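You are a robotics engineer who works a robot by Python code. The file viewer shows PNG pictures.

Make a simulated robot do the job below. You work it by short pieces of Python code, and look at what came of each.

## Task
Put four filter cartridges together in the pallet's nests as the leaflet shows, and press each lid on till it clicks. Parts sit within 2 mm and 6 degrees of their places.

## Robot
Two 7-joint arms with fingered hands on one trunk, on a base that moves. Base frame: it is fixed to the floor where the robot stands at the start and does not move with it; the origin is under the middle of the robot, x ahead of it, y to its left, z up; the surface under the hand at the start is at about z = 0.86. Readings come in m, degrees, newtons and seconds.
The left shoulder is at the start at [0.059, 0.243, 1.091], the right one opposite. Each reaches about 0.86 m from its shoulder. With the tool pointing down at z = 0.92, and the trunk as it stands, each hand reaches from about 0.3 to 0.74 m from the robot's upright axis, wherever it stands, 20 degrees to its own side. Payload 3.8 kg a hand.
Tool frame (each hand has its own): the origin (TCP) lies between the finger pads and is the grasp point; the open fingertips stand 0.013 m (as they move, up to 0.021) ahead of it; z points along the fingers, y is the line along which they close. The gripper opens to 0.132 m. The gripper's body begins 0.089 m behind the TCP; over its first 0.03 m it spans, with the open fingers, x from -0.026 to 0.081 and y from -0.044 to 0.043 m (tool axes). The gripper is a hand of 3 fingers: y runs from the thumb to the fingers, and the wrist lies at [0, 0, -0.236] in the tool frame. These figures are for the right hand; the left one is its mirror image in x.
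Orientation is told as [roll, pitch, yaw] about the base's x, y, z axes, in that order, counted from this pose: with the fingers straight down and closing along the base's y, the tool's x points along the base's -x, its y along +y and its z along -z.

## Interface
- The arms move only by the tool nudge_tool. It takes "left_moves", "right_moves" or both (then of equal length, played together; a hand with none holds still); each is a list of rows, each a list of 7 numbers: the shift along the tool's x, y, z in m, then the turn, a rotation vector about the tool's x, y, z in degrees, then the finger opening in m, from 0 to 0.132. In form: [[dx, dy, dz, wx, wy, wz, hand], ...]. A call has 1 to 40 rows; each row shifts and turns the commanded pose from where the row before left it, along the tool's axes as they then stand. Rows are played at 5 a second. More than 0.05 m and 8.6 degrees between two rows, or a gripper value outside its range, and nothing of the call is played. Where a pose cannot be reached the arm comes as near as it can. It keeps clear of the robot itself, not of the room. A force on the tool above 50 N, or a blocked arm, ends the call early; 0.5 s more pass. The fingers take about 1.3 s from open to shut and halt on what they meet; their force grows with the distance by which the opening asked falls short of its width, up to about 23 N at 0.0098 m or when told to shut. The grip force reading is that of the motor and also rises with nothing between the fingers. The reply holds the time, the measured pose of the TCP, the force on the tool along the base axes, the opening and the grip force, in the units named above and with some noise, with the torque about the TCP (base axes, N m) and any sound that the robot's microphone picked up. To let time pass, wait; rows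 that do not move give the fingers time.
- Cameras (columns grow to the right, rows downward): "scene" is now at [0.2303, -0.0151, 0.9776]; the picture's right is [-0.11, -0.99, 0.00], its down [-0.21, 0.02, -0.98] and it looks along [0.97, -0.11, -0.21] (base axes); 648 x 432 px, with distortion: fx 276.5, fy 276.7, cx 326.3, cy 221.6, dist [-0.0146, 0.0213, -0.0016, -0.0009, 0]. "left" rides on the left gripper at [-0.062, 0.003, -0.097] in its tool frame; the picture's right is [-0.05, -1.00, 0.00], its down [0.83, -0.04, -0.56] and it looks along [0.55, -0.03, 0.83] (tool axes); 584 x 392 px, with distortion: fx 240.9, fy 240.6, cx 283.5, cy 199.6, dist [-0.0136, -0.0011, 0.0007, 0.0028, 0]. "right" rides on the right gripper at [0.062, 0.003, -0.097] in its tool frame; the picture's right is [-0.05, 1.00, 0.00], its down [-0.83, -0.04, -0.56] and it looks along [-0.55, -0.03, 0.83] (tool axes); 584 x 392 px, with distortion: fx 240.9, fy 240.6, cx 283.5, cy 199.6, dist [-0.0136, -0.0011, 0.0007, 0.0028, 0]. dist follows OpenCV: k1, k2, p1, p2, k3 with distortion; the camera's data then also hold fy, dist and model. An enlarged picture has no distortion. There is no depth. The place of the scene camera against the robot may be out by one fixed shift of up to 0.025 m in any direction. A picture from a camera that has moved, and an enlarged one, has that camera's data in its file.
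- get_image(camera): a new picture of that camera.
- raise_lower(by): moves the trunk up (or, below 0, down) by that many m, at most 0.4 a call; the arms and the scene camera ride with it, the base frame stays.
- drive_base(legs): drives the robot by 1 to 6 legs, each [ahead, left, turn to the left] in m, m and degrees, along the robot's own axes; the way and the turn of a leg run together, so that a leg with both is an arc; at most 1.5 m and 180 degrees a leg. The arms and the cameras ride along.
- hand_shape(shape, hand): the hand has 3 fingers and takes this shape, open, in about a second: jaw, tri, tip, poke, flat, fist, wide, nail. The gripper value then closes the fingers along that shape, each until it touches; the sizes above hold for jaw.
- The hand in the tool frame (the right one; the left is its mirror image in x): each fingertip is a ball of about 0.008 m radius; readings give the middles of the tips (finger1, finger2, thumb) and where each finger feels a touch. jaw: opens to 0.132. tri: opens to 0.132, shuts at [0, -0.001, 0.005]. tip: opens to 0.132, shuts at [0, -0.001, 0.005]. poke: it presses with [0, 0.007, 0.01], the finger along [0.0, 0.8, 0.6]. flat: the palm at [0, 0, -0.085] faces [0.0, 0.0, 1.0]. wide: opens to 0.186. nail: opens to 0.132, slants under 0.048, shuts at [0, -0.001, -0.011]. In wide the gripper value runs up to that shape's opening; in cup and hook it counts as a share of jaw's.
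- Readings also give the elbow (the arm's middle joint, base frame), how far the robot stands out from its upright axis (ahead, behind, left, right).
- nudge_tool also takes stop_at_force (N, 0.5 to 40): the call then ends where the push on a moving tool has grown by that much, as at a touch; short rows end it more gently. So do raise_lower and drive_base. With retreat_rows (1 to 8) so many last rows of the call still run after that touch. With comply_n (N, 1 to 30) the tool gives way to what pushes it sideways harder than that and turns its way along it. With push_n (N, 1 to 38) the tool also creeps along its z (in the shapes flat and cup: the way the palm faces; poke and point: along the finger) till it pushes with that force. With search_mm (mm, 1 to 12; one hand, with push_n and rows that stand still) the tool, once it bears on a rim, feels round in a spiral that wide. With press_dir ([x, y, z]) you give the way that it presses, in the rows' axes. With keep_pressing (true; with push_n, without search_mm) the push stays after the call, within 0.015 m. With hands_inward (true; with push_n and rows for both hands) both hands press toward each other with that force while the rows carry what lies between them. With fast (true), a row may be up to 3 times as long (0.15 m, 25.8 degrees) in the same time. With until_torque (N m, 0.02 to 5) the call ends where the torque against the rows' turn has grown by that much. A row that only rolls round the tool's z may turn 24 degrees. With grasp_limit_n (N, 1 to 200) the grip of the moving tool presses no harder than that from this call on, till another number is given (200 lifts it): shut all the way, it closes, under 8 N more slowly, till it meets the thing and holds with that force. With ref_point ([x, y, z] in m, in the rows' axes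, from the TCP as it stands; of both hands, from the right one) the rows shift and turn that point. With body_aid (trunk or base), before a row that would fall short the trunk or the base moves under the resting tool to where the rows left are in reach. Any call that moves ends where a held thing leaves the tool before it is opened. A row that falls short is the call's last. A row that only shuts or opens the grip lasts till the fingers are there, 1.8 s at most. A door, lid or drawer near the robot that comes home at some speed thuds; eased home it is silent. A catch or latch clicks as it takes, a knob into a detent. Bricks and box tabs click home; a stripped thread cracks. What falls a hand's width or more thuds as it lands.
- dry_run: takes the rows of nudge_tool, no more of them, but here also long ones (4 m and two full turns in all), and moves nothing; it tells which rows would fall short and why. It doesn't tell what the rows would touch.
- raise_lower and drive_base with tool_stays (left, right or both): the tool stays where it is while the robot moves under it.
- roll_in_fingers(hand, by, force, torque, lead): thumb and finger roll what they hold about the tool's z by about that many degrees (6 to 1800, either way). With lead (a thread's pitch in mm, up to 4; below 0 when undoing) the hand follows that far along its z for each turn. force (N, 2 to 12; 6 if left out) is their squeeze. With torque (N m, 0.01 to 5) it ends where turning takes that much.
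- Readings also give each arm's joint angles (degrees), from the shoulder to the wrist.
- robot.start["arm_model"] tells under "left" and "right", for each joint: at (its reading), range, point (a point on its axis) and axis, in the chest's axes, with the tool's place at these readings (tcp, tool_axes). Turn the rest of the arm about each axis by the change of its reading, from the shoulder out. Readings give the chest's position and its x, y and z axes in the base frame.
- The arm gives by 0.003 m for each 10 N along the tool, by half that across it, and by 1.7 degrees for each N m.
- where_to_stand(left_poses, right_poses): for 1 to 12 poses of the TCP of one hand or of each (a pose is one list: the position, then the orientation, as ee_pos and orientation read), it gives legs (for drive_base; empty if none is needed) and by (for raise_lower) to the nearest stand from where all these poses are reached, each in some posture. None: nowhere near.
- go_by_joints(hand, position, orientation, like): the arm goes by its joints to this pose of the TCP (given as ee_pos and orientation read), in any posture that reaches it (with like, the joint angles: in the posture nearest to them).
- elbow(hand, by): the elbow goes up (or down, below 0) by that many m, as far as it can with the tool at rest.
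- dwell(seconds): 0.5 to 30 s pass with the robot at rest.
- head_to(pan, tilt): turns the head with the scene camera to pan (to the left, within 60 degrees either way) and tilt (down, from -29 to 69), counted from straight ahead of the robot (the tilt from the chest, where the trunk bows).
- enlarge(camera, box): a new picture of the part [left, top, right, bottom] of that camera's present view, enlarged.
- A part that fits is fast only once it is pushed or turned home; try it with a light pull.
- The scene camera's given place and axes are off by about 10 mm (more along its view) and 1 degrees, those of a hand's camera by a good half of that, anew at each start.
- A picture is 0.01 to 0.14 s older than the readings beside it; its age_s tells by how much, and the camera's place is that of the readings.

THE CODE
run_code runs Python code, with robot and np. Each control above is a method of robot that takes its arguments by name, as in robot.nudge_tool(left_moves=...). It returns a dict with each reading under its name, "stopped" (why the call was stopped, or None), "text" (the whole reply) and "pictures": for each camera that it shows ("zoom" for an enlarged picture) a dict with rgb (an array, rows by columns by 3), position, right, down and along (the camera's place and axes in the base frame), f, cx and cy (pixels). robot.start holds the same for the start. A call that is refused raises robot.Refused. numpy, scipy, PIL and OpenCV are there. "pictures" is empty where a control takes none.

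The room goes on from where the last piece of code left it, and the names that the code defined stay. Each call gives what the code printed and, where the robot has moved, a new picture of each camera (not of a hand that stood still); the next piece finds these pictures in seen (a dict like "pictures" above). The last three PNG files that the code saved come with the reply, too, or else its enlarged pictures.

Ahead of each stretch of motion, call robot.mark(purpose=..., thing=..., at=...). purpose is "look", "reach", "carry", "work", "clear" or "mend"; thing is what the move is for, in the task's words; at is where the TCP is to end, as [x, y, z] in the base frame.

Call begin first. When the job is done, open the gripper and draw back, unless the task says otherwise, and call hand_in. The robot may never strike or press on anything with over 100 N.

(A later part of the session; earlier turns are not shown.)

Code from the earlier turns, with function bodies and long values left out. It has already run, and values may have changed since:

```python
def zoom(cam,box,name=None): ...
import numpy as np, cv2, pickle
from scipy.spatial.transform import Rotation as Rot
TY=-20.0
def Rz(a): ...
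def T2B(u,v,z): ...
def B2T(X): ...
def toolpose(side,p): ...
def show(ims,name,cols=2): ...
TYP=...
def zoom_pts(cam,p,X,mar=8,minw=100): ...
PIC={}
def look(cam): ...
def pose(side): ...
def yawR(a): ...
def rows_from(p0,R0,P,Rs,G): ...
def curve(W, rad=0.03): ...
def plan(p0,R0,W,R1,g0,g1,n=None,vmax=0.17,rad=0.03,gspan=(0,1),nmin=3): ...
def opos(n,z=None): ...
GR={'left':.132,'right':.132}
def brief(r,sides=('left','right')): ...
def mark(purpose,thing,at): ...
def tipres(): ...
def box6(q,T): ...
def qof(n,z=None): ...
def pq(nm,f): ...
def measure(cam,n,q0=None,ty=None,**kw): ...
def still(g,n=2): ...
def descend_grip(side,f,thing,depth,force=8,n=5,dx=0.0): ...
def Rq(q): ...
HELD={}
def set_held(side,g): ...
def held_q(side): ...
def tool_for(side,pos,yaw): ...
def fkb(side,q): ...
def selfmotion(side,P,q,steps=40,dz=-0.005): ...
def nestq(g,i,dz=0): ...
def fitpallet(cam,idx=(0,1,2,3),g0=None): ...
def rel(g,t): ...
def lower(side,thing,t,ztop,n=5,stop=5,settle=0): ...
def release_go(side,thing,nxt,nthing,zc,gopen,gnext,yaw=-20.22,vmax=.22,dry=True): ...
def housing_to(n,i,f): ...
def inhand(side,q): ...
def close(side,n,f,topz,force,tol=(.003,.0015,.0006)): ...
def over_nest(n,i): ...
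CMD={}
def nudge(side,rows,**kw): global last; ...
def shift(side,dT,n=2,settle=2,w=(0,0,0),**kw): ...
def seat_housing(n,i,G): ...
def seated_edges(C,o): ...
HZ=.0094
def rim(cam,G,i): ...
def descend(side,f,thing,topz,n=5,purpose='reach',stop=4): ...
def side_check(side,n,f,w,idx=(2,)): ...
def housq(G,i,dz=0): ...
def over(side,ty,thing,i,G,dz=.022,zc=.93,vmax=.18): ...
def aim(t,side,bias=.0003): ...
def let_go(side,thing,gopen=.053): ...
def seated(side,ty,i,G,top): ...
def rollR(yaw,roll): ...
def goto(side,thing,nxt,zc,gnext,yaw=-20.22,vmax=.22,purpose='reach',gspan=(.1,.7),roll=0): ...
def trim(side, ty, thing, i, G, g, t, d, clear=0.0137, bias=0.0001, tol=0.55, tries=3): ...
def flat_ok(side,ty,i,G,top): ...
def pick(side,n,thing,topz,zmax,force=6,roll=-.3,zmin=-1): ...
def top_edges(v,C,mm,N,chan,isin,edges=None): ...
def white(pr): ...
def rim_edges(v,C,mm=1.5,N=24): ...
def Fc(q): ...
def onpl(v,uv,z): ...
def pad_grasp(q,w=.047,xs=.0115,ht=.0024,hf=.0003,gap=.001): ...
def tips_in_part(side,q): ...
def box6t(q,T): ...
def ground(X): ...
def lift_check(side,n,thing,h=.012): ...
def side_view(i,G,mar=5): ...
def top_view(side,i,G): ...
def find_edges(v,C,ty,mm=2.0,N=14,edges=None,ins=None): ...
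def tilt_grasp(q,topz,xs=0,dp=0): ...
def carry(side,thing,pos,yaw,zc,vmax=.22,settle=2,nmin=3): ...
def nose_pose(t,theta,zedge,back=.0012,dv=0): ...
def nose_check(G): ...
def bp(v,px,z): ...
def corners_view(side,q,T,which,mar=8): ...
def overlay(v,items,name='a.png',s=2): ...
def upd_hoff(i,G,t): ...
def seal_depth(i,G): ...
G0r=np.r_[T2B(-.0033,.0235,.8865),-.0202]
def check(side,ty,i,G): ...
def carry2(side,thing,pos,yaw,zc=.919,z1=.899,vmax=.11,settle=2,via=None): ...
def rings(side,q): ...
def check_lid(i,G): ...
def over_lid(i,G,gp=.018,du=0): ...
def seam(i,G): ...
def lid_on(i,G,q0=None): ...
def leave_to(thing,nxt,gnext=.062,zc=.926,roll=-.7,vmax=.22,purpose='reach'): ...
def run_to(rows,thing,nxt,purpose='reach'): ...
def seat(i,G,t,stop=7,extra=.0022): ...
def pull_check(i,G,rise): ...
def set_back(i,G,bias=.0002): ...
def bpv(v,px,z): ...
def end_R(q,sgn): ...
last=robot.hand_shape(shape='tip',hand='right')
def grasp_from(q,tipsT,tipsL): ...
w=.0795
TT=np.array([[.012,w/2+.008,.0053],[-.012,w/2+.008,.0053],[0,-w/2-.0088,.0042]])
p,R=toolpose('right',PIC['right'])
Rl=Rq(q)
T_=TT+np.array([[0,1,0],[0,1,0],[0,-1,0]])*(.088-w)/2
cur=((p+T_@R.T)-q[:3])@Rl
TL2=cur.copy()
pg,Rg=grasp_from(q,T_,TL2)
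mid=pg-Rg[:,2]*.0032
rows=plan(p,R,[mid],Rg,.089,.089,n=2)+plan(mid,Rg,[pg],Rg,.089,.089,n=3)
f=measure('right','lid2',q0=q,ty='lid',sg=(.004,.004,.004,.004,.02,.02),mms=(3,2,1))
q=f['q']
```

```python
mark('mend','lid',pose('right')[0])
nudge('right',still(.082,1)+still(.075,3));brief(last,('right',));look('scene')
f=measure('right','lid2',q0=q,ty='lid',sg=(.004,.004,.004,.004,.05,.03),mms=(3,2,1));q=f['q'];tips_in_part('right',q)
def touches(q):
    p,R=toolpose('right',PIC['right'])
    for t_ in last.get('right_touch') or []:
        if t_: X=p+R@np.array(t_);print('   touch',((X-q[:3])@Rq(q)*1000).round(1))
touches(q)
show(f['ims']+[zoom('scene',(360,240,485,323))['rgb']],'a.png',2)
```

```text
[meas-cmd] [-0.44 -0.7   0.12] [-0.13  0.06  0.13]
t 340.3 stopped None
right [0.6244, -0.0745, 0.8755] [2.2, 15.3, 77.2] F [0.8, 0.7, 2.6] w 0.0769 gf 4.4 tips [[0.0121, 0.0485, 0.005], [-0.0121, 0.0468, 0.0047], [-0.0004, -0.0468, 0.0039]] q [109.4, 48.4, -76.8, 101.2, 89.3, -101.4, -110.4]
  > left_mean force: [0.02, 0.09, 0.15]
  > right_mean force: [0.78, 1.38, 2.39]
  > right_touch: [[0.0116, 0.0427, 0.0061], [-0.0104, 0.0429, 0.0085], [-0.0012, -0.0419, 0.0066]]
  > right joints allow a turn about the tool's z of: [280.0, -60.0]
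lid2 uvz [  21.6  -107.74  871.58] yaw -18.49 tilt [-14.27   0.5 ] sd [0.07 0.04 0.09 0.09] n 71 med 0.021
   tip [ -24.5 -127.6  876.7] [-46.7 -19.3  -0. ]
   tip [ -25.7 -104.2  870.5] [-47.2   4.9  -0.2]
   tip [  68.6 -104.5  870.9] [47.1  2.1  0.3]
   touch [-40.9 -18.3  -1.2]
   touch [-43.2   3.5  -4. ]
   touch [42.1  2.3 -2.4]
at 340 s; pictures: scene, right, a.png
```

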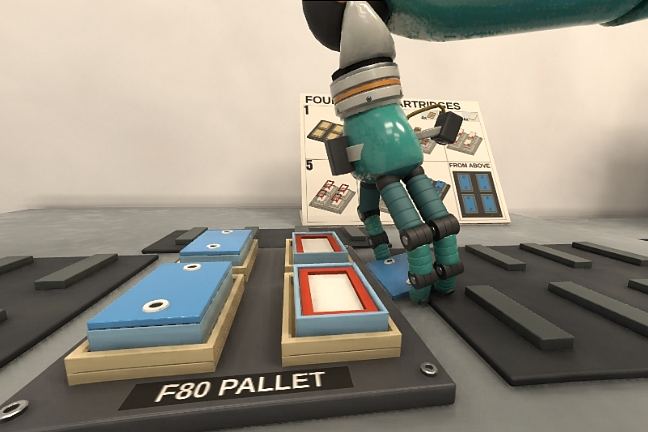

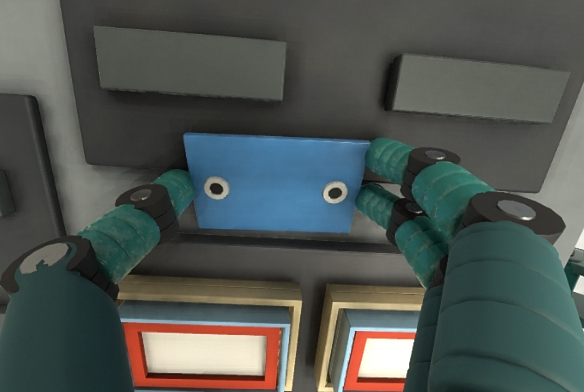

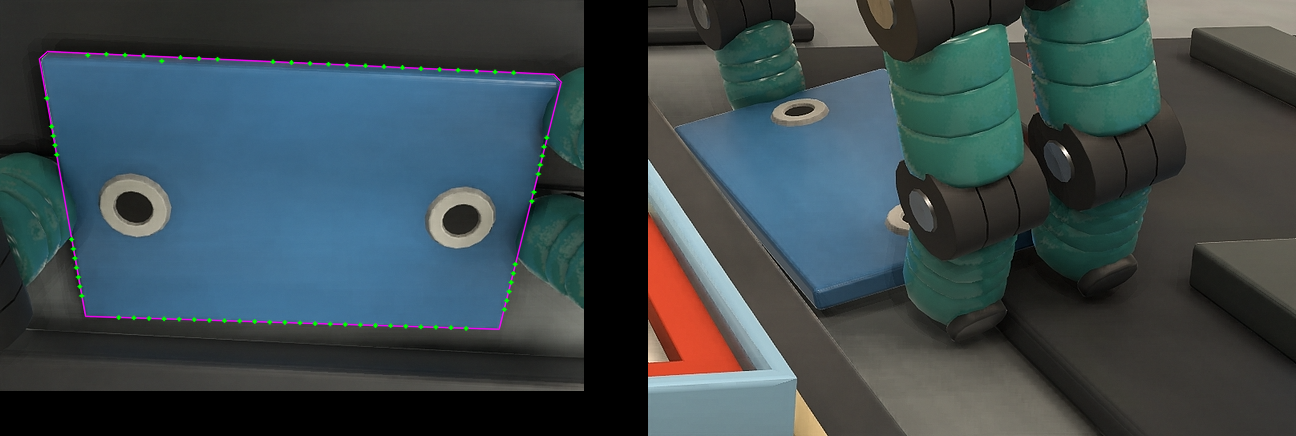

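```python
set_held('right',f);RREF=rings('right',q)
p,R=toolpose('right',PIC['right']);up=Rq(q)[:,2]*.5+np.array([0,0,.5])
mark('mend','lid',p+up*.008)
nudge('right',plan(p,R,[p+up*.008],R,.075,.075,n=4)+still(.075,1));brief(last,('right',));look('scene')
f=measure('right','lid2',q0=held_q('right'),ty='lid',sg=(.004,.004,.004,.004,.05,.03),mms=(3,2,1));q=f['q'];tips_in_part('right',q);touches(q)
print('rings',(rings('right',held_q('right'))-RREF).round(2));print(HELD['right'][0]*1000);set_held('right',f)
show(f['ims']+[zoom('scene',(360,230,485,313))['rgb']],'a.png',2)
```

```text
in hand mm [-2.76  0.24  4.4 ] rot [-0.71 -1.12 95.36]
   [meas-cmd] [ 0.41  0.18 -0.37] [-0.16  0.2   0.12]
t 341.5 stopped None
right [0.626, -0.072, 0.8826] [2.3, 15.3, 77.3] F [-0.3, 0.4, 0.7] w 0.077 gf 5.2 tips [[0.0121, 0.0485, 0.005], [-0.0121, 0.0468, 0.0047], [-0.0004, -0.0468, 0.0039]] q [110.0, 48.4, -76.3, 101.1, 90.0, -102.1, -110.6]
  > right_touch: [[0.0121, 0.042, 0.0046], [-0.011, 0.0404, 0.0045], [-0.0001, -0.0406, 0.005]]
  > right joints allow a turn about the tool's z of: [280.0, -60.0]
lid2 uvz [  22.45 -105.91  878.48] yaw -18.38 tilt [-14.56   1.32] sd [0.07 0.04 0.08 0.09] n 73 med 0.029
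   tip [ -23.7 -125.8  884.2] [-46.7 -19.3  -0.2]
   tip [ -24.9 -102.4  878.1] [-47.2   5.   -0.3]
   tip [  69.4 -102.6  878.2] [47.   1.8  1.3]
   touch [-40.3 -18.7   0.3]
   touch [-40.7   4.5  -0. ]
   touch [40.9  0.9  0.2]
rings [[ 0.04 -0.15 -0.  ]
 [-0.23 -0.22 -0.  ]]
[-2.7646  0.2444  4.3958]
in hand mm [-2.87  0.22  4.88] rot [-1.04 -0.4  95.18]
at 342 s; pictures: scene, right, a.png
```

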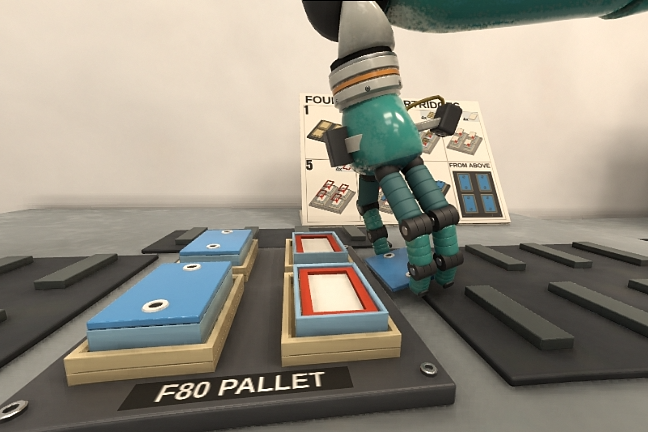

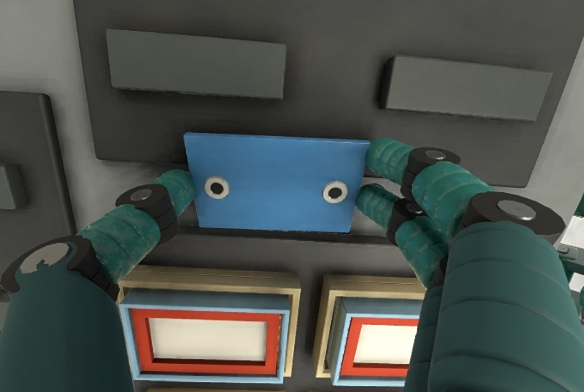

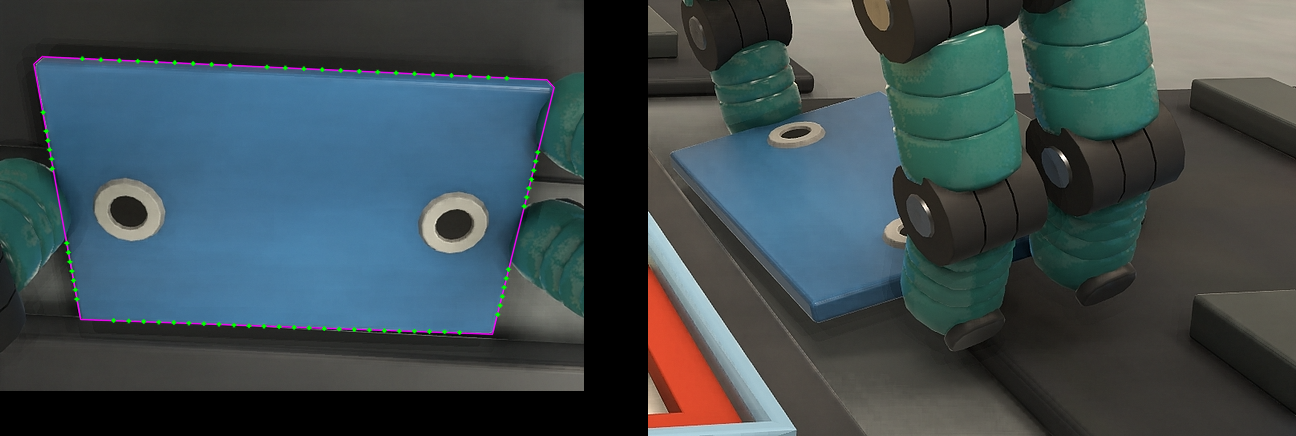

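```python
r0=rings('right',held_q('right'))
last=robot.dwell(seconds=.6);brief(last,('right',));look('right')
print((rings('right',held_q('right'))-r0).round(2))
f=measure('right','lid2',q0=held_q('right'),ty='lid',sg=(.004,.004,.004,.004,.05,.03),mms=(2,1));q=f['q'];tips_in_part('right',q);touches(q)
```

```text
t 342.1 stopped None
right [0.6259, -0.0721, 0.8824] [2.3, 15.3, 77.3] F [-0.2, 0.0, 0.0] w 0.077 gf 5.4 tips [[0.0121, 0.0485, 0.005], [-0.0121, 0.0468, 0.0047], [-0.0004, -0.0468, 0.0039]] q [110.0, 48.4, -76.3, 101.0, 90.0, -102.1, -110.6]
  > left_mean force: [-0.23, -0.18, -0.16]
  > right_mean force: [0.25, 0.25, -0.08]
  > right_touch: [[0.0118, 0.0416, 0.0047], [-0.0107, 0.039, 0.0053], [-0.0011, -0.0394, 0.0048]]
[[ 0.   -0.    0.  ]
 [ 0.    0.01 -0.  ]]
lid2 uvz [  22.38 -106.05  878.27] yaw -18.43 tilt [-14.57   1.11] sd [0.06 0.03 0.08 0.08] n 73 med 0.025
   tip [ -23.7 -125.9  884. ] [-46.6 -19.3   0. ]
   tip [ -24.9 -102.5  877.9] [-47.2   4.9  -0.1]
   tip [  69.4 -102.8  878. ] [47.1  1.9  1.1]
   touch [-39.8 -18.4   0.3]
   touch [-39.3   4.2  -0.6]
   touch [39.7  1.9  0.2]
at 342 s; pictures: scene, 1540_zoom.png, 1541_zoom.png, 1542_zoom.png
```

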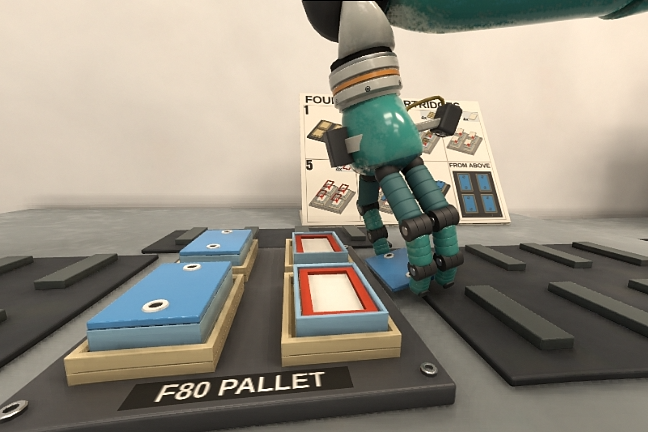

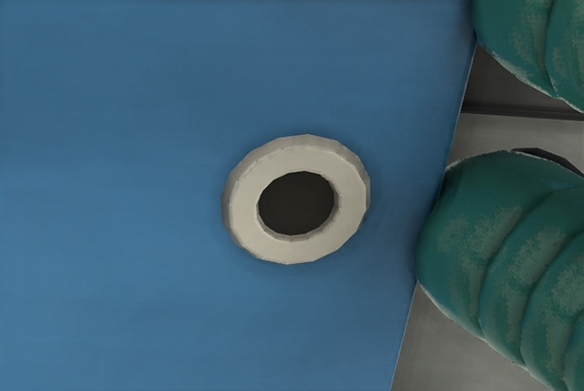

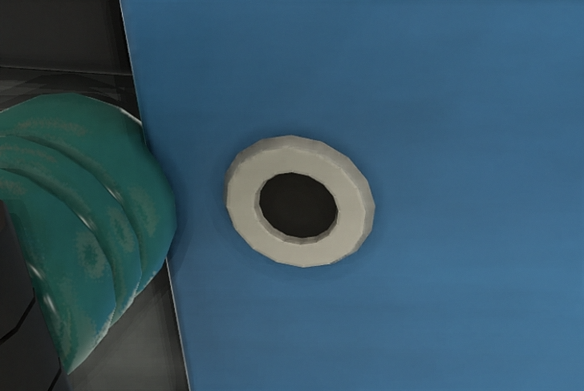

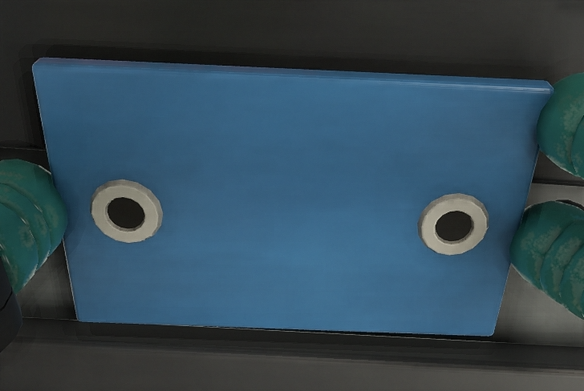

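```python
set_held('right',f);RREF=rings('right',q)
t=housq(G0r,0,.0145);p,R=toolpose('right',PIC['right']);tgt,R1=tool_for('right',t[:3],t[3]*1000)
rows=plan(p,R,[np.r_[p[:2],tgt[2]+.002],np.r_[tgt[:2],tgt[2]+.001],tgt],R1,.075,.075,vmax=.075,rad=.02)
pp,RR=p,R
for r in rows:
    pp=pp+RR@np.array(r[:3]);RR=RR@Rot.from_rotvec(np.radians(r[3:6])).as_matrix();Ro=RR@HELD['right'][1];c=pp+RR@HELD['right'][0]
    print((B2T(c)*1000).round(1),'left lip',(B2T(c+Ro@np.array([0,.025,-.0065]))*1000).round(1)[1:])
tx=robot.dry_run(right_moves=rows)['text'];print(tx[:60])
assert 'every row' in tx
CMD.clear();mark('carry','lid',tgt);nudge('right',rows+still(.075,2));brief(last,('right',));look('scene')
if not last['stopped']:
    g,G,t,d=check_lid(0,G0r);rel(held_q('right'),t)
    v=zoom_pts('right',PIC['right'],box6(t,TYP['nest']),mar=5)
    show(g['ims']+[overlay(v,[(t,(0,255,0),TYP['rim']),(nestq(G,0),(255,0,255),TYP['nest'])],name=None,s=1),side_view(0,G,mar=14)],'a.png',2)
```

```text
in hand mm [-2.87  0.29  4.89] rot [-0.86 -0.58 95.25]
[  22.4 -106.   880.8] left lip [-83.4 868.4]
[  22.4 -105.9  887.9] left lip [-83.1 875.8]
[  22.6 -105.2  898.3] left lip [-82.1 886.8]
[ 24.9 -98.5 908.9] left lip [-75.1 898. ]
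[ 29.5 -85.2 911.8] left lip [-61.4 901.8]
[ 34.4 -70.9 911.7] left lip [-46.8 902.5]
[ 39.1 -57.2 911.6] left lip [-32.7 903.2]
[ 43.4 -44.8 911.5] left lip [-20.1 903.9]
[ 46.8 -34.8 911.4] left lip [ -9.9 904.3]
[ 49.1 -28.1 911.1] left lip [ -3.1 904.4]
[ 49.8 -26.  910.4] left lip [ -1.  903.9]
every row is in reach
right fingertips at the last pose, as 
   [meas-cmd] [-1.83  0.38  0.96] [-0.04  0.02  0.07]
t 344.8 stopped None
right [0.677, -0.0078, 0.917] [0.0, 0.9, 75.3] F [-0.1, -0.8, 0.5] w 0.077 gf 4.8 tips [[0.0121, 0.0485, 0.005], [-0.0121, 0.0468, 0.0047], [-0.0004, -0.0468, 0.0039]] q [110.6, 43.4, -68.8, 92.3, 92.7, -95.8, -112.2]
  > left_mean force: [-0.38, -0.14, -0.02]
  > right_mean force: [-0.19, -0.06, -0.34]
  > right_touch: [[0.0123, 0.0426, 0.0058], [-0.0112, 0.0405, 0.0044], [-0.0009, -0.0394, 0.0049]]
  > right joints allow a turn about the tool's z of: [280.0, -60.0]
lid uvz [ 47.91 -25.62 911.31] yaw -19.88 tilt [-0.13 -0.02] sd [0.06 0.04 0.07 0.1 ] n 79 med 0.014
  in-hand change [-0.09  0.   -0.05] -0.04 [-0.09 -0.03]
  rings vs held [[-0.01, 0.06], [-0.03, 0.09]] vs fit [[0.07, 0.07], [0.07, 0.13]]
pallet [ -1.63  22.83 887.02] -20.2 n {0: 48, 1: 77, 2: 52, 3: 30} med 0.031
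rel mm [-3.59  1.05 14.89] yaw 0.03 tilt [-0.13 -0.02]
rel mm [-3.5   1.05 14.94] yaw 0.07 tilt [-0.04  0.02]
at 345 s; pictures: scene, right, a.png
```

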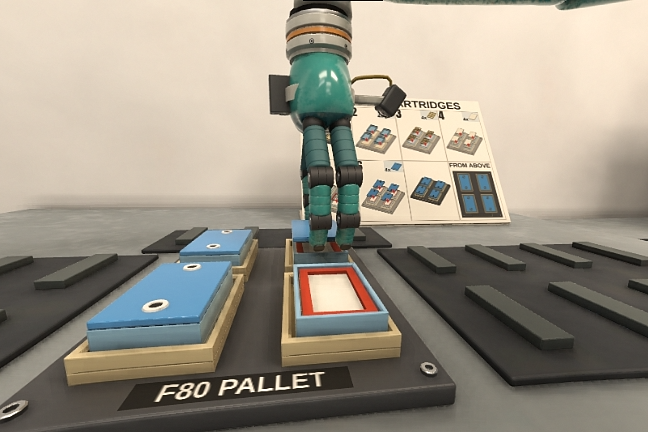

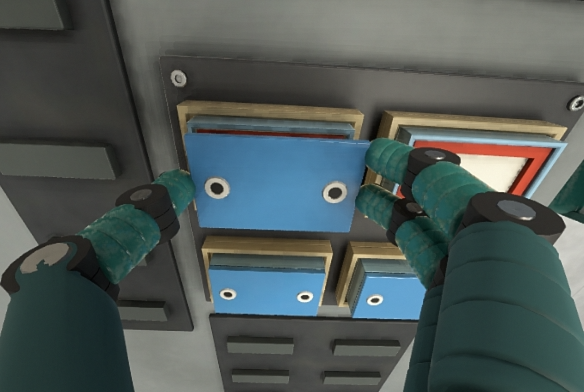

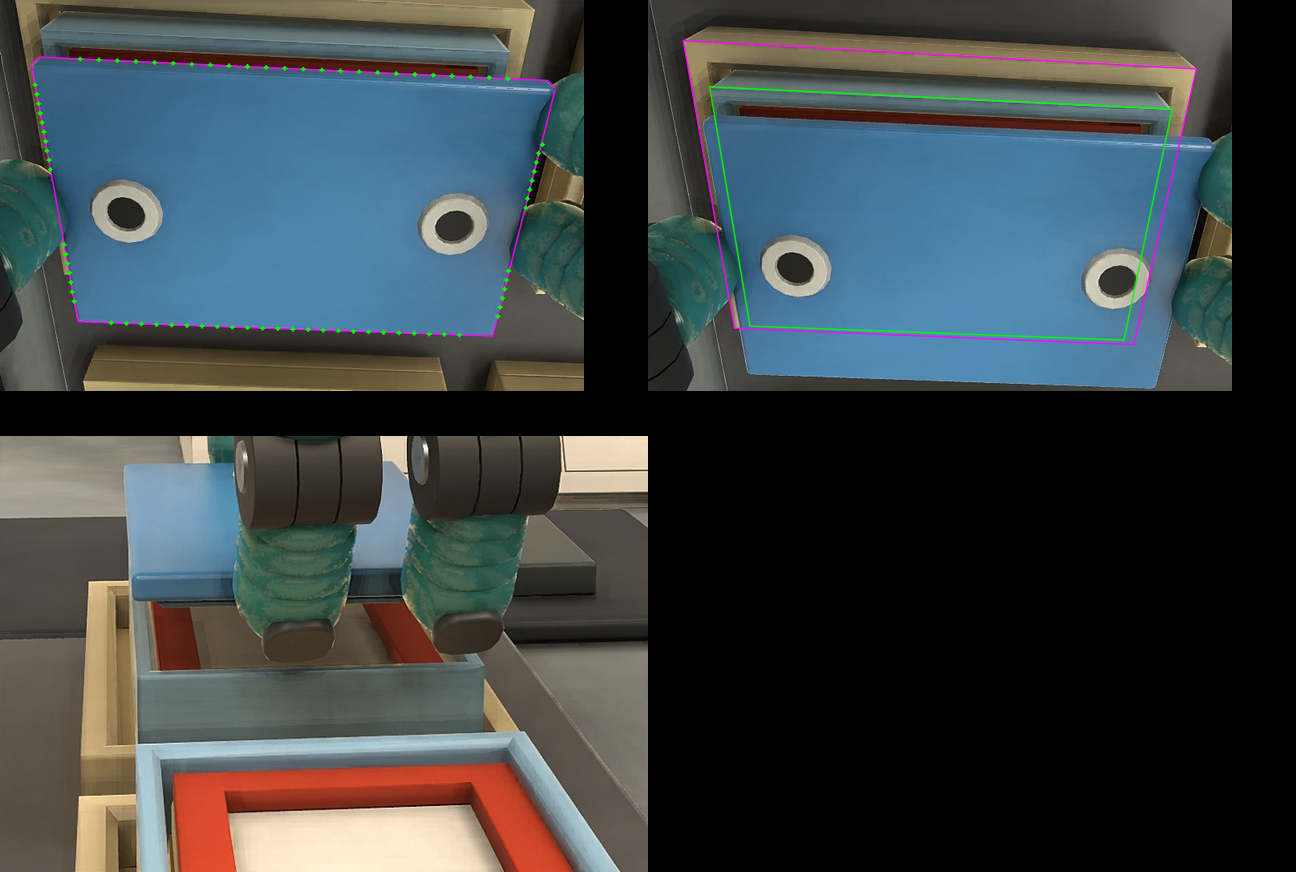

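```python
p,R=toolpose('right',PIC['right']);tgt,R1=tool_for('right',t[:3]+[0,0,.0085],t[3]*1000)
mark('carry','lid',tgt);nudge('right',plan(p,R,[tgt+[0,0,.003],tgt],R1,.075,.075,n=4,rad=.002)+still(.075,2),stop_at_force=5);brief(last,('right',));look('scene')
g,G,t,d=check_lid(0,G);rel(held_q('right'),t)
show(g['ims']+[side_view(0,G,mar=10)],'a.png',2)
```

```text
[meas-cmd] [-1.84 -0.96  0.33] [-0.05  0.09  0.11]
t 346.2 stopped None
right [0.6811, -0.0104, 0.9101] [0.0, 0.9, 75.3] F [-0.5, 0.1, -0.3] w 0.077 gf 5.3 tips [[0.0121, 0.0485, 0.005], [-0.0121, 0.0468, 0.0047], [-0.0004, -0.0468, 0.0039]] q [111.1, 43.6, -70.4, 91.7, 92.9, -94.4, -112.9]
  > left_mean force: [-0.34, 0.25, -0.32]
  > right_mean force: [-0.28, 0.16, -0.14]
  > right_touch: [[0.0125, 0.0416, 0.005], [-0.0105, 0.04, 0.0055], [-0.0016, -0.0401, 0.0059]]
  > right joints allow a turn about the tool's z of: [280.0, -60.0]
lid uvz [ 51.51 -27.96 904.17] yaw -19.79 tilt [-0.06  0.24] sd [0.06 0.04 0.07 0.1 ] n 75 med 0.017
  in-hand change [ 0.03  0.04 -0.12] 0.09 [-0.05  0.17]
  rings vs held [[-0.01, 0.05], [-0.04, 0.09]] vs fit [[-0.05, 0.07], [-0.01, 0.12]]
pallet [ -1.96  21.93 886.06] -20.24 n {0: 35, 1: 77, 2: 45, 3: 29} med 0.04
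rel mm [ 0.38 -0.36  8.71] yaw 0.16 tilt [-0.06  0.24]
rel mm [ 0.34 -0.41  8.83] yaw 0.07 tilt [-0.01  0.07]
at 346 s; pictures: scene, right, a.png
```

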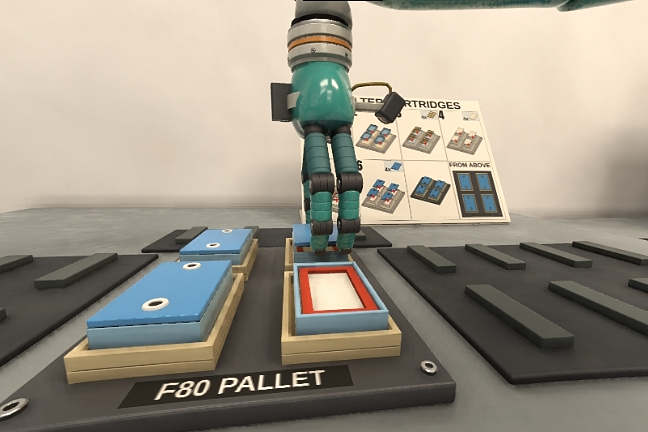

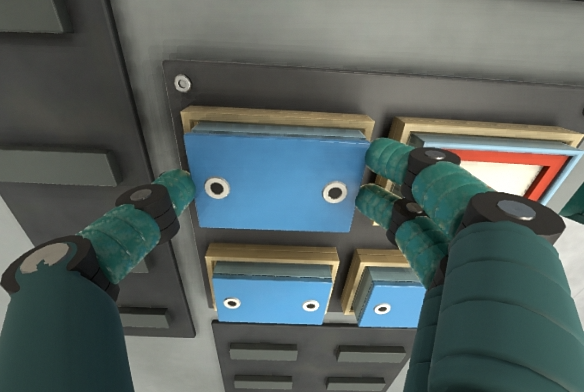

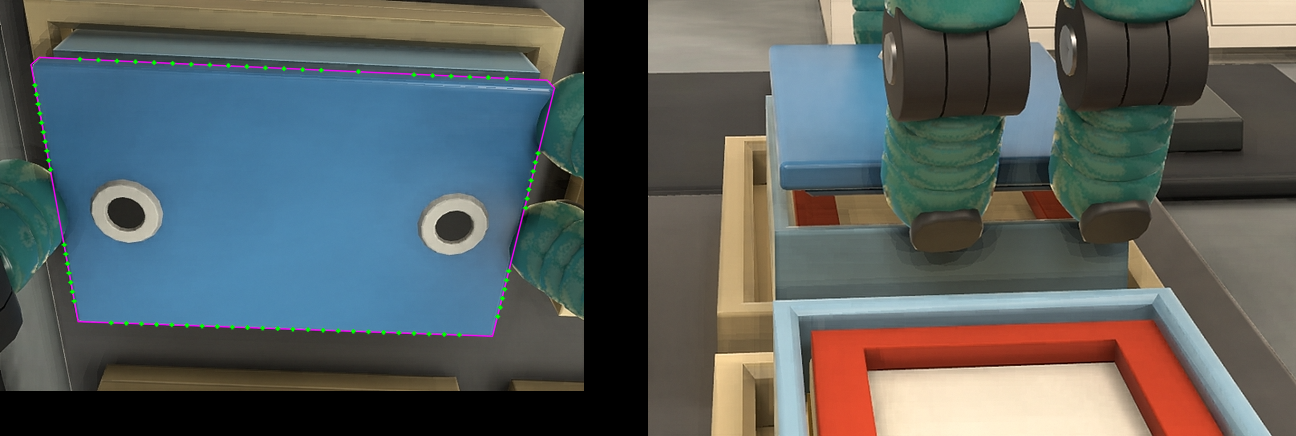

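```python
p,R=toolpose('right',PIC['right']);e=Rz(TY)@np.array([-.0003,.0005,0])
rows=plan(p,R,[p+e-[0,0,.002]],R,.075,.075,n=1)+[[float(x) for x in R.T@np.array([0,0,-.0013])]+[0,0,0,.075]]*6
mark('work','lid',p+e-[0,0,.006]);nudge('right',rows+still(.075,2),stop_at_force=6.5);brief(last,('right',));look('scene')
hq=held_q('right');print('  rings vs held',(rings('right',hq)-RREF)[:,:2].round(2).tolist())
show([top_view('right',0,G),seam(0,G)],'a.png',2)
```

```text
[meas-cmd] [-2.61  0.78  2.23] [-0.05  0.06  0.08]
t 348.2 stopped None
right [0.6808, -0.0092, 0.9013] [-0.1, 0.9, 75.3] F [-0.8, 0.2, 3.2] w 0.0763 gf 3.4 tips [[0.0121, 0.0485, 0.005], [-0.0121, 0.0471, 0.0052], [-0.0004, -0.0468, 0.0039]] q [110.3, 43.3, -70.7, 91.8, 92.0, -93.8, -112.8]
  > left_mean force: [0.19, -0.28, 0.17]
  > right_mean force: [-0.12, 0.03, 4.32]
  > right_touch: [[0.0126, 0.0421, 0.005], [-0.011, 0.0397, 0.0044], [-0.0008, -0.0388, 0.0043]]
  > right joints allow a turn about the tool's z of: [280.0, -60.0]
  > heard: snap
  rings vs held [[-1.24, 1.99], [0.76, 2.15]]
at 348 s; pictures: scene, right, a.png
```

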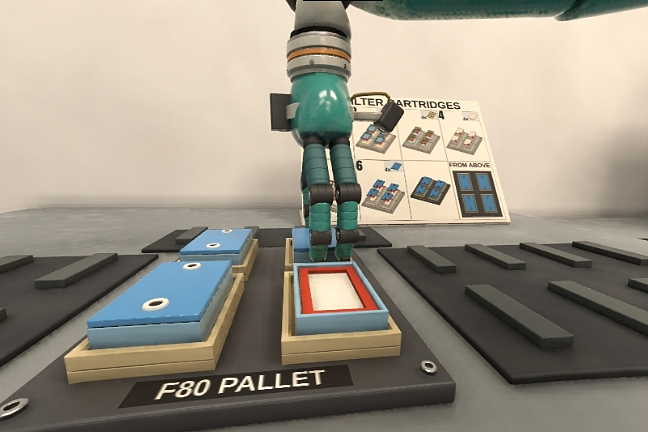

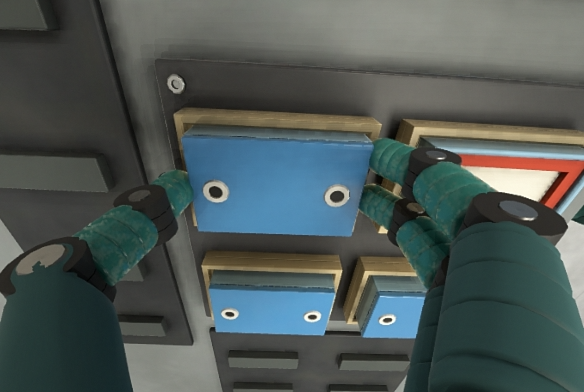

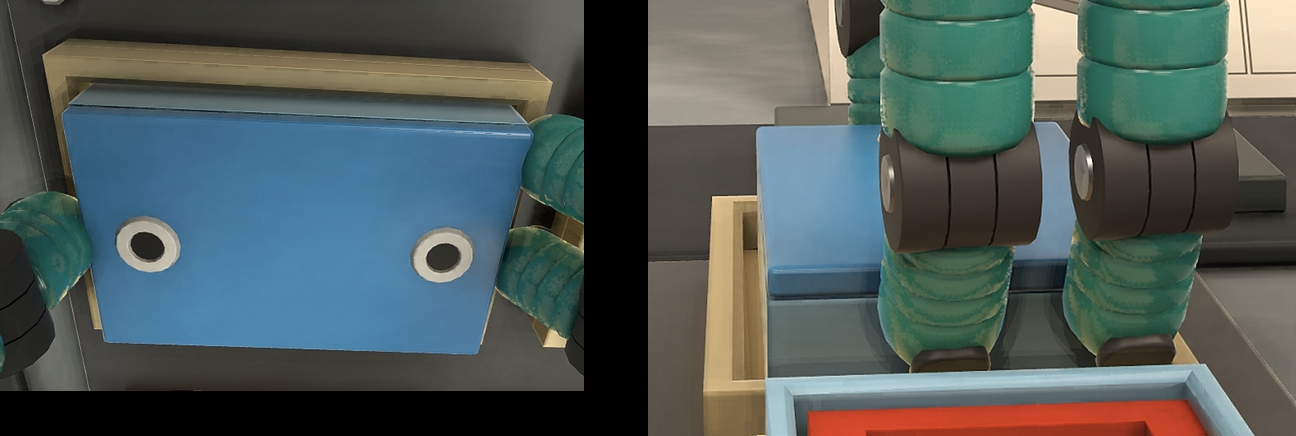

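```python
G=fitpallet('right',g0=G);f=lid_on(0,G);tips_in_part('right',f['q'])
p,R=toolpose('right',PIC['right']);tz=np.mean([((p+R@np.array(t_))-f['q'][:3])[2] for t_ in last['right_fingertips']]);rise=-.0007-tz+4.3*.0003;print(tz,rise)
mark('work','lid',p+[0,0,rise+.004])
nudge('right',still(.083,1)+[[0,0,-rise,0,0,0,.083]]+still(.0765,3));brief(last,('right',));look('scene')
G=fitpallet('right',g0=G);f=lid_on(0,G);set_held('right',f);tips_in_part('right',f['q']);S2=seam(0,G);T2=top_view('right',0,G)
assert last['right_finger_force']>1.2
nudge('right',[[0,0,-.001,0,0,0,.0765]]*4+still(.0765,2),stop_at_force=5);brief(last,('right',));look('scene')
show([S2,seam(0,G),T2,top_view('right',0,G)],'a.png',2)
```

```text
pallet [ -3.17  23.28 886.95] -20.28 n {0: 45, 1: 72, 2: 41, 3: 27} med 0.043
lid on uvz [ 50.23 -26.05 899.74] yaw -19.63 tilt [0.25 0.21] sd [0.06 0.06 0.07 0.12] n 64 med 0.031
rel mm [-0.36 -1.08  3.4 ] yaw 0.64 tilt [0.25 0.21]
   tip [  3.8 -45.2 896.4] [-46.5 -18.8  -3.4]
   tip [  3.  -20.9 895.8] [-47.2   5.4  -4.1]
   tip [ 97.5 -23.8 897.5] [47.3  1.9 -2.1]
-0.003150958613358753 0.0037409586133587526
   [meas-cmd] [-0.84 -1.4  -0.62] [-0.06  0.04  0.18]
t 350.9 stopped None
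right [0.6796, -0.01, 0.9024] [-0.1, 0.9, 75.3] F [-0.1, 0.0, 0.1] w 0.0773 gf 1.6 tips [[0.0121, 0.0485, 0.005], [-0.0122, 0.0462, 0.0053], [-0.0004, -0.0468, 0.0039]] q [110.4, 43.4, -70.6, 91.9, 92.2, -93.9, -112.7]
  > left_mean force: [0.17, -0.33, 0.19]
  > right_mean force: [-0.3, 0.18, 0.1]
  > right_touch: [[0.0117, 0.0415, 0.0056], [-0.0116, 0.0403, 0.0063], [-0.0012, -0.0395, 0.0037]]
  > right joints allow a turn about the tool's z of: [280.0, -60.0]
pallet [ -1.27  21.14 886.53] -20.17 n {0: 52, 1: 72, 2: 43, 3: 28} med 0.027
lid on uvz [ 52.56 -27.94 899.43] yaw -19.15 tilt [0.26 0.2 ] sd [0.06 0.05 0.07 0.12] n 66 med 0.028
rel mm [-0.03 -0.92  3.5 ] yaw 1.01 tilt [0.26 0.2 ]
in hand mm [-2.75 -0.08  2.73] rot [-1.22 -0.68 94.6 ]
   tip [  5.6 -47.4 897.3] [-47.2 -18.7  -2.2]
   tip [  5.6 -23.  896.6] [-46.9   5.6  -3. ]
   tip [ 99.3 -25.9 898.4] [46.8  1.4 -0.9]
   [meas-cmd] [-1.36 -1.19 -0.54] [0.01 0.06 0.2 ]
t 352.3 stopped None
right [0.6798, -0.0091, 0.9065] [0.0, 0.9, 75.3] F [-0.5, 0.1, -0.4] w 0.0776 gf 2.9 tips [[0.0121, 0.0485, 0.005], [-0.0122, 0.0462, 0.0053], [-0.0004, -0.0483, 0.0044]] q [110.7, 43.4, -70.4, 91.7, 92.5, -94.3, -112.8]
  > left_mean force: [0.0, 0.29, 0.49]
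  > right_mean force: [0.21, 0.28, -0.34]
  > right_touch: [[0.012, 0.0416, 0.0062], [-0.0106, 0.0389, 0.006], [-0.0008, -0.04, 0.0035]]
  > right joints allow a turn about the tool's z of: [280.0, -60.0]
at 352 s; pictures: scene, right, a.png
```

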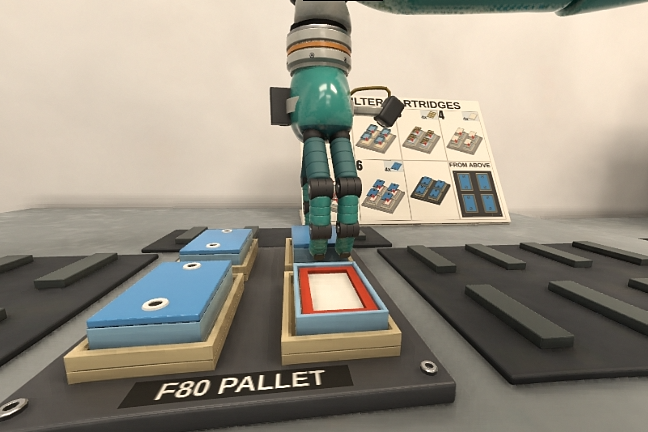

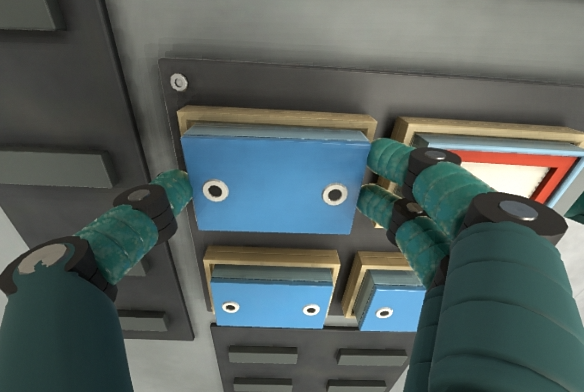

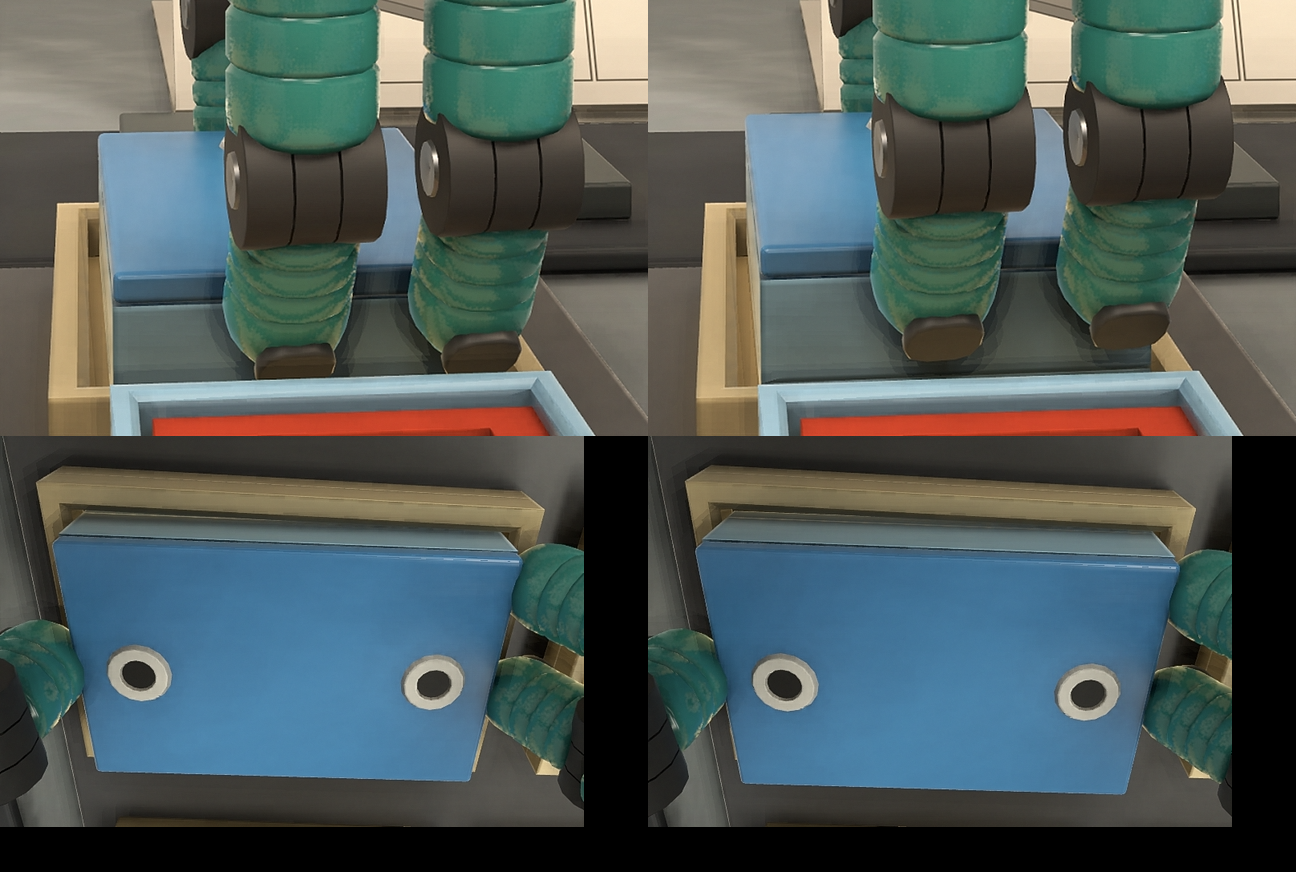

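```python
def set_back(i,G,gopen,bias=(.0002,0)):
    G=fitpallet('right',g0=G);f=lid_on(i,G,held_q('right'));n=nestq(G,i,HZ+.0036);q=f['q'];g0=GR['right']
    p,R=toolpose('right',PIC['right']);e=n[:3]-q[:3]+Rz(TY)@np.array([bias[0],bias[1],0]);dy=(n[3]-q[3])*1000;print('e',(e@Rz(TY)*1000).round(2),dy)
    e[:2]*=.8
    W=[p+[e[0],e[1],.4*e[2]],p+[e[0],e[1],e[2]-.001]]
    mark('carry','cartridge',W[-1]);nudge('right',plan(p,R,W,Rz(dy if abs(dy)>.4 else 0)@R,g0,g0,n=4,rad=.001)+still(g0,1),stop_at_force=3.5);brief(last,('right',))
    let_go('right','cartridge',gopen);G=fitpallet('right',g0=G);f=lid_on(i,G,n);return G,f
G,f=set_back(0,G,.088,bias=(0,.0002))
show(f['ims']+[seam(0,G)],'a.png',2)
```

```text
pallet [ -1.66  21.33 887.  ] -20.14 n {0: 36, 1: 77, 2: 47, 3: 32} med 0.026
lid on uvz [ 52.1  -27.7  903.24] yaw -19.09 tilt [0.26 0.45] sd [0.06 0.05 0.07 0.11] n 72 med 0.027
rel mm [-0.12 -0.89  6.84] yaw 1.06 tilt [0.26 0.45]
e [ 0.12  1.09 -3.24] -1.0553276469785107
   [meas-cmd] [-0.42 -0.58 -0.85] [-0.12  0.01 -0.03]
t 353.5 stopped None
right [0.681, -0.0086, 0.9028] [-0.2, 0.9, 74.2] F [-0.5, -0.8, 0.0] w 0.0776 gf 2.8 tips [[0.0121, 0.0485, 0.005], [-0.0122, 0.0462, 0.0053], [-0.0004, -0.0464, 0.0039]] q [110.4, 43.2, -70.5, 91.6, 92.1, -94.0, -111.5]
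  > right_touch: [[0.0121, 0.0409, 0.0058], [-0.0114, 0.0389, 0.0061], [-0.0002, -0.0397, 0.0044]]
  > right joints allow a turn about the tool's z of: [280.0, -60.0]
   [meas-cmd] [-0.52 -0.57 -0.85] [-0.12  0.05 -0.  ]
pallet [ -0.97  21.97 885.91] -20.21 n {0: 65, 1: 71, 2: 44, 3: 28} med 0.025
lid on uvz [ 53.07 -26.13 898.89] yaw -20.32 tilt [-0.04  0.11] sd [0.06 0.09 0.06 0.1 ] n 75 med 0.023
rel mm [0.21 0.1  3.58] yaw -0.11 tilt [-0.04  0.11]
at 355 s; pictures: scene, right, a.png
```

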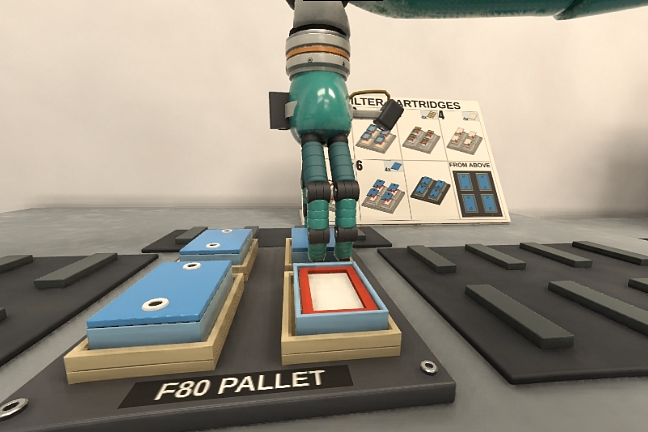

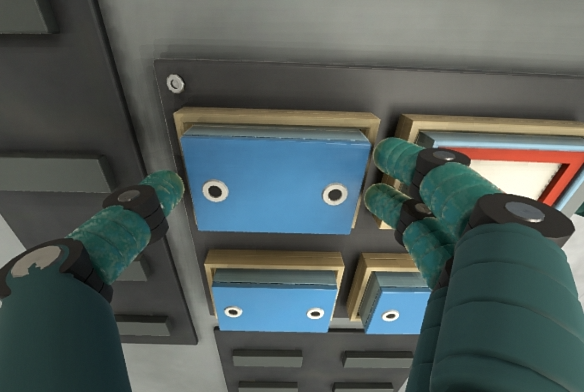

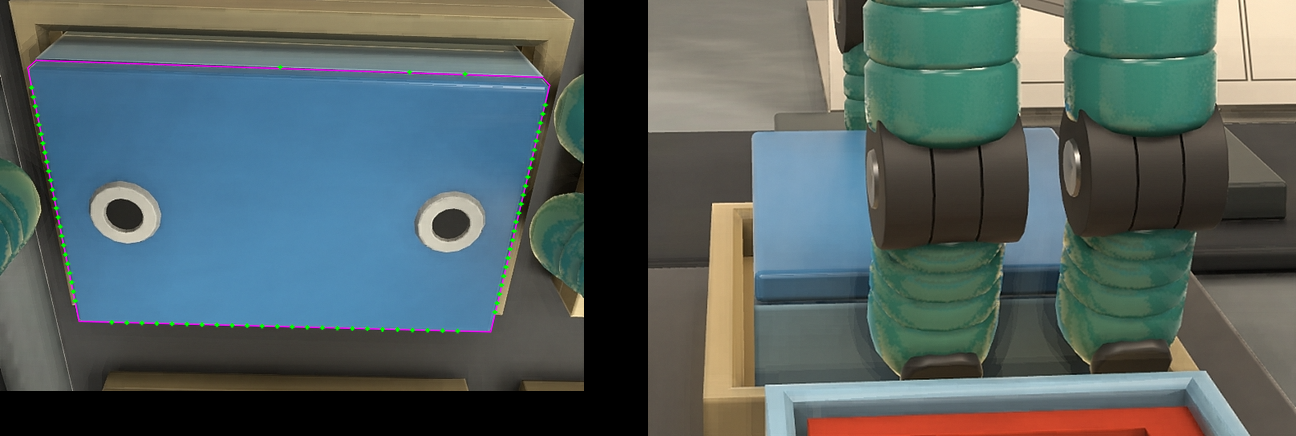

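```python
p,R=toolpose('right',PIC['right']);nxt=opos('lid3',.910);R1=rollR(-20.22,-.7)
C=curve([p,np.r_[p[:2],.932],np.r_[nxt[:2],.926],nxt],.016);s=np.r_[0,np.cumsum(np.linalg.norm(np.diff(C,axis=0),axis=1))]
n=19;tt=np.arange(1,n+1)/n;e=tt*tt*(3-2*tt);P=np.stack([np.interp(e*s[-1],s,C[:,k]) for k in range(3)],1)
rv=Rot.from_matrix(R.T@R1).as_rotvec();wr=np.r_[0,0,.3,.7,np.ones(n-7),.8,.5,.2];er=np.cumsum(wr)/wr.sum()
rows=rows_from(p,R,P,[R@Rot.from_rotvec(rv*x).as_matrix() for x in er],np.interp(tt,[0,.25,.7,1],[.088,.088,.062,.062]))
print(max(np.linalg.norm(r[3:6]) for r in rows),max(np.linalg.norm(r[:3]) for r in rows),((P[:4]-p)@Rz(TY)*1000).round(1).tolist())
t2=housq(G0r,2,.018);low=opos('lid3',.884)
back=plan(nxt,R1,[low],R1,.062,.062,n=2)+plan(low,R1,[opos('lid3',.902),T2B(-.06,-.11,.92),t2[:3]],R1,0,0,n=19)
print(robot.dry_run(right_moves=rows)['text'])
print(robot.dry_run(right_moves=rows+back)['text'])
```

```text
6.51354702389843 0.03313309865293776 [[0.0, 0.0, 3.4], [0.0, 0.0, 13.0], [-1.4, -4.5, 26.8], [-7.2, -22.8, 29.9]]
every row is in reach
right fingertips at the last pose, as now bent (base frame): [[0.453, -0.261, 0.905], [0.475, -0.27, 0.905], [0.427, -0.363, 0.904]]
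every row is in reach
right fingertips at the last pose, as now bent (base frame): [[0.584, 0.086, 0.911], [0.607, 0.076, 0.911], [0.559, -0.017, 0.91]]
at 355 s; pictures: scene
```

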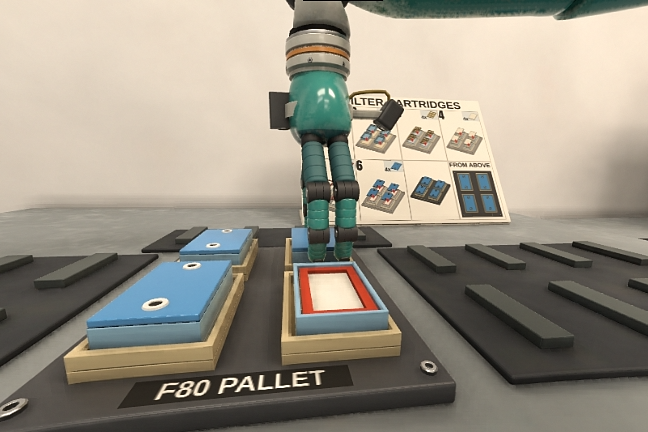

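```python
CMD.clear();run_to(rows,'lid',nxt)
f=measure('right','lid3');q=f['q'];p,R=toolpose('right',PIC['right']);R1=rollR(q[3]*1000,-.7);tgt=q[:3]+[0,0,.0029]
mark('reach','lid',tgt)
nudge('right',plan(p,R,[tgt+[0,0,.6*(p[2]-tgt[2])],tgt],R1,.062,.062,n=4,rad=.01)+still(.062,1),stop_at_force=7);brief(last,('right',))
f=measure('right','lid3',q0=q,sg=(.004,.004,.003,.003,.003,.003));dd,w_=inhand('right',f['q']);print('before closing',(dd*1000).round(2),w_.round(2))
tips_in_part('right',f['q'])
t2=housq(G0r,2,.018);p,R=toolpose('right',PIC['right'])
print(robot.dry_run(right_moves=plan(p,R,[np.r_[p[:2],.902],T2B(-.06,-.11,.92),t2[:3]],R1,.042,.042,vmax=.12))['text'])
show(f['ims'],'a.png',1)
```

```text
[meas-cmd] [-2.72  0.14  0.08] [ 0.47  0.07 -0.18]
lid3 uvz [ -64.6  -396.99  880.23] yaw -20.26 tilt [0. 0.] sd [0.03 0.03 0.06 0.06] n 95 med 0.045
   [meas-cmd] [-1.87  1.19 -0.61] [ 0.33  0.28 -0.18]
t 360.6 stopped None
right [0.4462, -0.3146, 0.8834] [0.7, 0.1, -20.3] F [0.1, -0.2, 0.3] w 0.0618 gf 0.2 tips [[0.0121, 0.0386, 0.0043], [-0.0121, 0.039, 0.0052], [-0.0002, -0.0391, 0.0045]] q [86.8, 109.3, -68.6, 119.7, 102.0, -75.9, -57.2]
  > right joints allow a turn about the tool's z of: [230.0, -110.0]
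lid3 uvz [ -64.53 -396.32  879.77] yaw -20.19 tilt [0.01 0.19] sd [0.03 0.03 0.07 0.06] n 92 med 0.018
before closing [ 0.81 -0.19  2.69] [ 0.55 -0.02 -0.07]
   tip [ -75.7 -357.5  878.6] [-11.2  38.8  -1.2]
   tip [ -51.5 -357.2  877.6] [13.  39.2 -2.1]
   tip [ -63.7 -435.2  877.6] [  1.  -38.9  -2.2]
every row is in reach
right fingertips at the last pose, as now bent (base frame): [[0.58, 0.072, 0.909], [0.603, 0.064, 0.909], [0.564, -0.006, 0.909]]
at 361 s; pictures: scene, right, a.png
```

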